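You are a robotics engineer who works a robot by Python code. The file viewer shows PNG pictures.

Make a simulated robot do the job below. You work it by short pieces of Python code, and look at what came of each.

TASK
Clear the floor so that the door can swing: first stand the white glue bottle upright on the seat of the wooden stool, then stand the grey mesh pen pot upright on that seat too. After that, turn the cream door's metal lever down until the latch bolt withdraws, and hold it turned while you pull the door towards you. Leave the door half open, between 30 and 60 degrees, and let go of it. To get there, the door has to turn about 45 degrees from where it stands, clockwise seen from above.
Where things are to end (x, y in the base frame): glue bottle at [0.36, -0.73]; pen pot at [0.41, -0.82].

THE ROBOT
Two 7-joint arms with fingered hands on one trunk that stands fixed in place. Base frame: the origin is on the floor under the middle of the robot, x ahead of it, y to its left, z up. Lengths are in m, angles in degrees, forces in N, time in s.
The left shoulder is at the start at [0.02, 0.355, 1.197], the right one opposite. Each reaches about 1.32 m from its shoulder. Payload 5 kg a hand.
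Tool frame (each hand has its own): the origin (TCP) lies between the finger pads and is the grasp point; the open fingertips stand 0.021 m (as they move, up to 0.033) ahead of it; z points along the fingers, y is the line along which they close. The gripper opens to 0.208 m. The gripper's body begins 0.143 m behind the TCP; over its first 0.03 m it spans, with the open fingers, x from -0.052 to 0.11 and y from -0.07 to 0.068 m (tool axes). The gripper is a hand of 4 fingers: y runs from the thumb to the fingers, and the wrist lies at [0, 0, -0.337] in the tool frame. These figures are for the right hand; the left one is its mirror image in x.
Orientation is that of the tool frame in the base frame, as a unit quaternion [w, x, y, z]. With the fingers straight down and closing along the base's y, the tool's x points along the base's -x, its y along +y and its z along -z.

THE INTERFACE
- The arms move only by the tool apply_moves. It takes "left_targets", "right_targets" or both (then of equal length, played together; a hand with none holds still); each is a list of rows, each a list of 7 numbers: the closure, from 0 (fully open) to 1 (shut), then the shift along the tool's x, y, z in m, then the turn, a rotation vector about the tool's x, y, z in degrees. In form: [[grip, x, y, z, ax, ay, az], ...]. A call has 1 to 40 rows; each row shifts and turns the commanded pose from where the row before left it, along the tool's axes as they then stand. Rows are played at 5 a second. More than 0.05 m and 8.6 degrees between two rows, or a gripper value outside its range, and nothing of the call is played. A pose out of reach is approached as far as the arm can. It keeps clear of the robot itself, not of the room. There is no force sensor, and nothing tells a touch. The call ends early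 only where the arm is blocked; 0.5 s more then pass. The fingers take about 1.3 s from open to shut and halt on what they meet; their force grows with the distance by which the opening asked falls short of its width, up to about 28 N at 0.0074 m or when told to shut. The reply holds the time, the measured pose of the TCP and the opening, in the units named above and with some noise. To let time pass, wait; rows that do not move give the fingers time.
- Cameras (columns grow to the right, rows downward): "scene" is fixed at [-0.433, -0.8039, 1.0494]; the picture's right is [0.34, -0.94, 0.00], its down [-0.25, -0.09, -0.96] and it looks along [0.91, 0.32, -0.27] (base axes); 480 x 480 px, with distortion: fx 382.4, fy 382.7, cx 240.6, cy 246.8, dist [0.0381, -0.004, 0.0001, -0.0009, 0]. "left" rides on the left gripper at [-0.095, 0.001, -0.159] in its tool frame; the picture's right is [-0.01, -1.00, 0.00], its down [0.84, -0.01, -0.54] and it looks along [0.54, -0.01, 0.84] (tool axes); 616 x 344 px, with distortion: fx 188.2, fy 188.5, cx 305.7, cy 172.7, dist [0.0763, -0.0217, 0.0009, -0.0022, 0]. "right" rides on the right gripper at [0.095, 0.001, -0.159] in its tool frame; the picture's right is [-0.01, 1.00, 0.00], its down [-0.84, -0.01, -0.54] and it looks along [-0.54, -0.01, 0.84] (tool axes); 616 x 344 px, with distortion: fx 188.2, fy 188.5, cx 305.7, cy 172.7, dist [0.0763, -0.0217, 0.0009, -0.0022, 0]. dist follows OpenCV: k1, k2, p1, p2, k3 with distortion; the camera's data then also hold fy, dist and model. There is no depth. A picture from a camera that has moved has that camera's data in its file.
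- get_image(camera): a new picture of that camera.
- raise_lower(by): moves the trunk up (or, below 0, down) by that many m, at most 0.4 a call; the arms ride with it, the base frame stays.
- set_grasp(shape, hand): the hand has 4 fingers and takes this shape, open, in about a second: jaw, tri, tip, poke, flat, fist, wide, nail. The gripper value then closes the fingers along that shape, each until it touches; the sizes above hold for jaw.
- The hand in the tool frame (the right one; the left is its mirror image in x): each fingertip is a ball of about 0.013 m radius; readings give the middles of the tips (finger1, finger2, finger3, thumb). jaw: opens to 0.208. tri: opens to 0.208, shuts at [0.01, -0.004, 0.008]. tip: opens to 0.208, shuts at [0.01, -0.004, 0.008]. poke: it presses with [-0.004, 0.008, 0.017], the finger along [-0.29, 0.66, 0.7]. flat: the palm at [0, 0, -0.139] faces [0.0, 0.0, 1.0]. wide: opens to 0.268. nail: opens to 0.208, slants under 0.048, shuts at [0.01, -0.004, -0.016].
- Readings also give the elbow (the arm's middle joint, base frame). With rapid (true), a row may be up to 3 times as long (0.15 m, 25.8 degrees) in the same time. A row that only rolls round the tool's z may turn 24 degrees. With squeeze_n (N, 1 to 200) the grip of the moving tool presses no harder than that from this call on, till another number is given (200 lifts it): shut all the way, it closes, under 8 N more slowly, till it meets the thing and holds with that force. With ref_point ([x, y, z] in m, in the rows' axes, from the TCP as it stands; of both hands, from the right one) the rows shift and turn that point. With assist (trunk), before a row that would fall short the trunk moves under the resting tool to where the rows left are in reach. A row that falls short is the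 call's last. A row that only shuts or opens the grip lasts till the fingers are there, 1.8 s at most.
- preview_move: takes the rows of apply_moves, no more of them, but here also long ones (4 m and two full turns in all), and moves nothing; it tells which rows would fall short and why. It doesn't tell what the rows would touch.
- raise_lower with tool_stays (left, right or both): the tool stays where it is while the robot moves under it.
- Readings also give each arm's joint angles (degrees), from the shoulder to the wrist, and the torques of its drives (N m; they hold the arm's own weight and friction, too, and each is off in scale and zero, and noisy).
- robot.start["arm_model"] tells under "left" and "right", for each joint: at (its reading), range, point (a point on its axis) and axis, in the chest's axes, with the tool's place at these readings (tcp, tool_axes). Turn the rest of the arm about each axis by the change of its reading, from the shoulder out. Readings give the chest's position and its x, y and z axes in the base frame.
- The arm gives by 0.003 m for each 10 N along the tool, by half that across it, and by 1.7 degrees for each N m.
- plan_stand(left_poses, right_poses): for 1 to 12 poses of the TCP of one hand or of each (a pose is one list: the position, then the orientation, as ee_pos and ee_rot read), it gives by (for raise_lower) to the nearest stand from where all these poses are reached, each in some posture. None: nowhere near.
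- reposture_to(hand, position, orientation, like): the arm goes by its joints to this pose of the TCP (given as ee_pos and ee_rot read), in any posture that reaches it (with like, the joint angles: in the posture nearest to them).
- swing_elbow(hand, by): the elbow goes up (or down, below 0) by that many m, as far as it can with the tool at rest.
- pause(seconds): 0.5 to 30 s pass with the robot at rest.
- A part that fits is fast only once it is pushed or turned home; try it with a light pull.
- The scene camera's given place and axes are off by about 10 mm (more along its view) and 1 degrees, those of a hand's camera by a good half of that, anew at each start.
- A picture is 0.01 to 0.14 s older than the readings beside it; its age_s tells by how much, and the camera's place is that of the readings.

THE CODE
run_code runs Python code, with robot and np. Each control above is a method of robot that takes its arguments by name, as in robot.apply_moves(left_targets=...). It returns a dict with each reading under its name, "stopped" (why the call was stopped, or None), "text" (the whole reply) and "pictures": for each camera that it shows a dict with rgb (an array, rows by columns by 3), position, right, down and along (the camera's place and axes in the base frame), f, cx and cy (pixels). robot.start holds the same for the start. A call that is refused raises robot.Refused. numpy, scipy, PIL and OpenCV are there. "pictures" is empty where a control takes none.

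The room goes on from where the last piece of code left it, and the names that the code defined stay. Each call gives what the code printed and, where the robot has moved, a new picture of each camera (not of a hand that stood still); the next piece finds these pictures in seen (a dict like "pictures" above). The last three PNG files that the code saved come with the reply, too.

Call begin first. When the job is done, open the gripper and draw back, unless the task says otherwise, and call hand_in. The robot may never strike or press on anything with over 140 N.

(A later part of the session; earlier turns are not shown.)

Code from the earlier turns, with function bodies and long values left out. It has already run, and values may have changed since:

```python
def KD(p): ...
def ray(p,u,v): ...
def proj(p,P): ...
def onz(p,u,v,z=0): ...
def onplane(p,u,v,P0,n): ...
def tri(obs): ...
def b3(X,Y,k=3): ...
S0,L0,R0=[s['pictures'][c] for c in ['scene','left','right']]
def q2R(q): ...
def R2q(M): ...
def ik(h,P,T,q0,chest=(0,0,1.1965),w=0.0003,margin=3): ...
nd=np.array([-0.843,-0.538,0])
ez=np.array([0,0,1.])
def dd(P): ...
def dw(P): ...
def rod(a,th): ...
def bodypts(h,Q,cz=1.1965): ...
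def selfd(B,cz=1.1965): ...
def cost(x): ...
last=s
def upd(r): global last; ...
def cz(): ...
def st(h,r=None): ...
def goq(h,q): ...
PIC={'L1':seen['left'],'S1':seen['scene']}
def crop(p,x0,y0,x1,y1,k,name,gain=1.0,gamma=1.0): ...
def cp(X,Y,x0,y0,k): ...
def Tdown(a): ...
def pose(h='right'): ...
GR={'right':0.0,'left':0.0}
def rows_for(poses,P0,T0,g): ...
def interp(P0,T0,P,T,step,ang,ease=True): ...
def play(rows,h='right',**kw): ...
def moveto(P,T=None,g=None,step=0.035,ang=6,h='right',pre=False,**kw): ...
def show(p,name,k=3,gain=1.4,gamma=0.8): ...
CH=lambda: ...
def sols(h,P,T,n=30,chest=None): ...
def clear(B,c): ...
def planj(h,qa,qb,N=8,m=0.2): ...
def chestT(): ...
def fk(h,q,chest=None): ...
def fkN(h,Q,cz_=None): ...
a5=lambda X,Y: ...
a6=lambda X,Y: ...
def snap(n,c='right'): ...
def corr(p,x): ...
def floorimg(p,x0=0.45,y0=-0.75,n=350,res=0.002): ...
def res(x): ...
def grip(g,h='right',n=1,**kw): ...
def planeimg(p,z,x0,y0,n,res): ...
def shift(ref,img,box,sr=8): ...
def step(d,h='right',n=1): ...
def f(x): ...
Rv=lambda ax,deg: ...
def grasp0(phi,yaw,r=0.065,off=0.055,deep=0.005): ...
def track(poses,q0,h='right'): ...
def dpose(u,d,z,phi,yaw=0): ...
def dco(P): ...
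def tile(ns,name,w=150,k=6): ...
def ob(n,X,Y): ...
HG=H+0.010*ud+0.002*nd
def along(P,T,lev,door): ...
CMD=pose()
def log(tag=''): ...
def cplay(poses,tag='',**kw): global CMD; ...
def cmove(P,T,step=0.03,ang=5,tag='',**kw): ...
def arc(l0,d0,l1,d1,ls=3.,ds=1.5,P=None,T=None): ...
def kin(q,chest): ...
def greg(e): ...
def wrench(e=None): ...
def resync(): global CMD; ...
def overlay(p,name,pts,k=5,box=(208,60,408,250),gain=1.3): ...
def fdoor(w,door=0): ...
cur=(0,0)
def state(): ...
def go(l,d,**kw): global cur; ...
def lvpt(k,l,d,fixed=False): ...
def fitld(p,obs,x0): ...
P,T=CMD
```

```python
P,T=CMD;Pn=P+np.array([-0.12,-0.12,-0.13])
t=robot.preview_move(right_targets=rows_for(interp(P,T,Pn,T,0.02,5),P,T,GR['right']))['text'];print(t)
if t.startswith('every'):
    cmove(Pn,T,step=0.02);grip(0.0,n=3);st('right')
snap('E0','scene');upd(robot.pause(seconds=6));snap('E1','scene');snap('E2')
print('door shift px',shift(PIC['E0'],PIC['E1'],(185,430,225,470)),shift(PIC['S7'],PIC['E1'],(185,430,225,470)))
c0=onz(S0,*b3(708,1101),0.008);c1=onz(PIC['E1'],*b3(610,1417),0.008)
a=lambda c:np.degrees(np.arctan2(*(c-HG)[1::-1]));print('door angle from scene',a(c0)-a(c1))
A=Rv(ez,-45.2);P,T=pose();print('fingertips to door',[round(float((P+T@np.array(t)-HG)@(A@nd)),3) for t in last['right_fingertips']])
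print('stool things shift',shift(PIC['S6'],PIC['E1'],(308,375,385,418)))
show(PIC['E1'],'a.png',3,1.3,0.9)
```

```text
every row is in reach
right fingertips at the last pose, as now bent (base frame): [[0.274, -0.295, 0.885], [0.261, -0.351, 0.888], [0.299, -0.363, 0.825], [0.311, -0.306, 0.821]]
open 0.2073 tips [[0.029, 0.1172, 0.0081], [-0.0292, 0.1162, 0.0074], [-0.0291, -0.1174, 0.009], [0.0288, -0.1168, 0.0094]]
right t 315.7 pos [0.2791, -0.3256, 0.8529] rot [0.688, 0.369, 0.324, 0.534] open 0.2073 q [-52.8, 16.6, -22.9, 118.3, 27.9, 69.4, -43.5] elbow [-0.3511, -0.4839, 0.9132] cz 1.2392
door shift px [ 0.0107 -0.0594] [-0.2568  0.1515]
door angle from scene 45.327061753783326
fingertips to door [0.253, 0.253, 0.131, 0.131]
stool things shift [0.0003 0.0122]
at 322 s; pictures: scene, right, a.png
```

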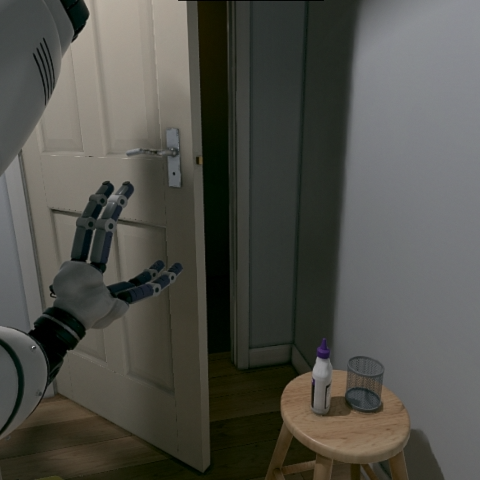

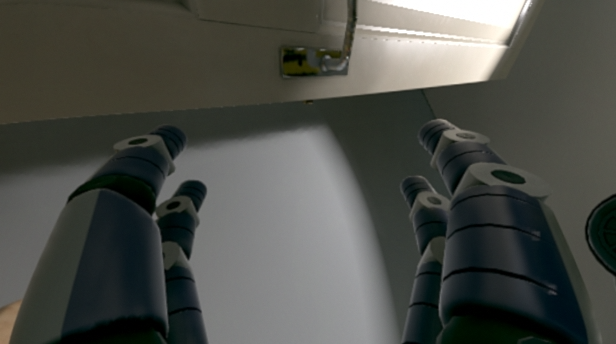

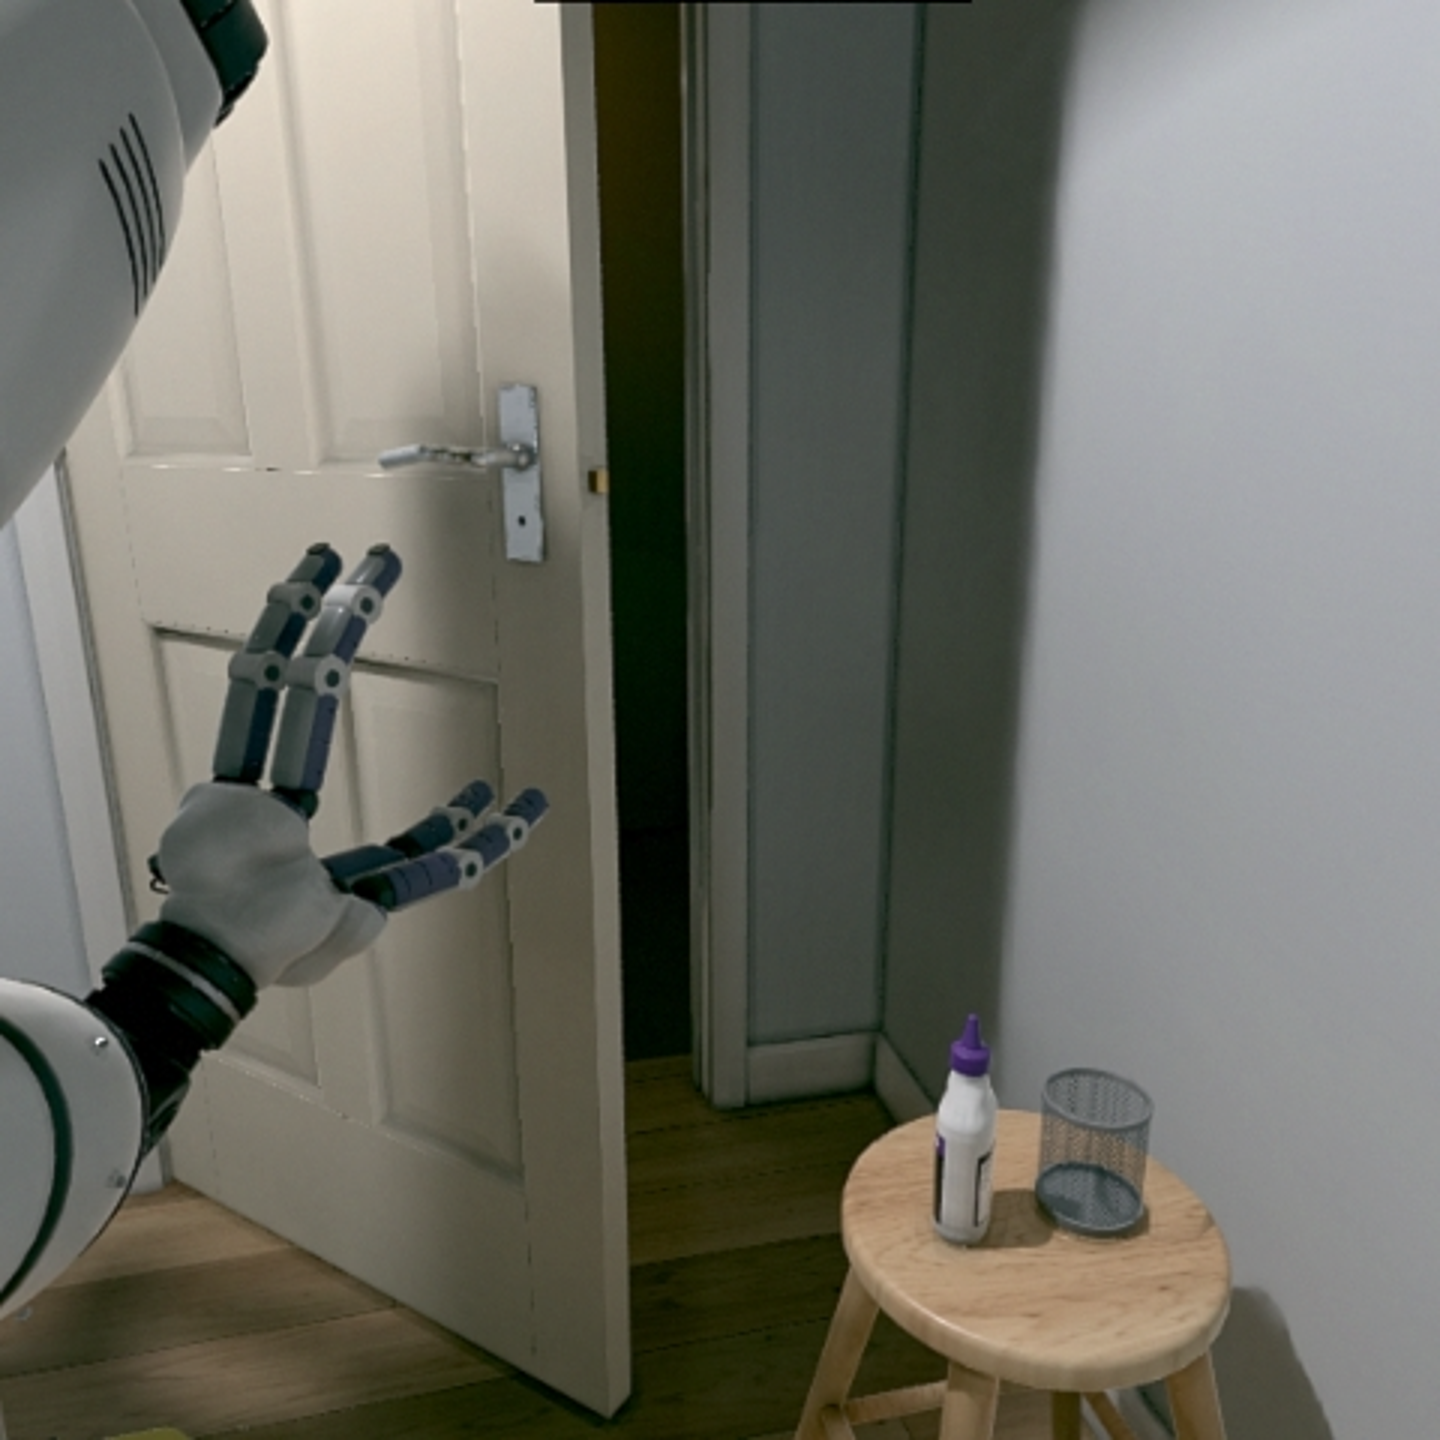

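Request:
hand_in()

```text
Handed in.
```

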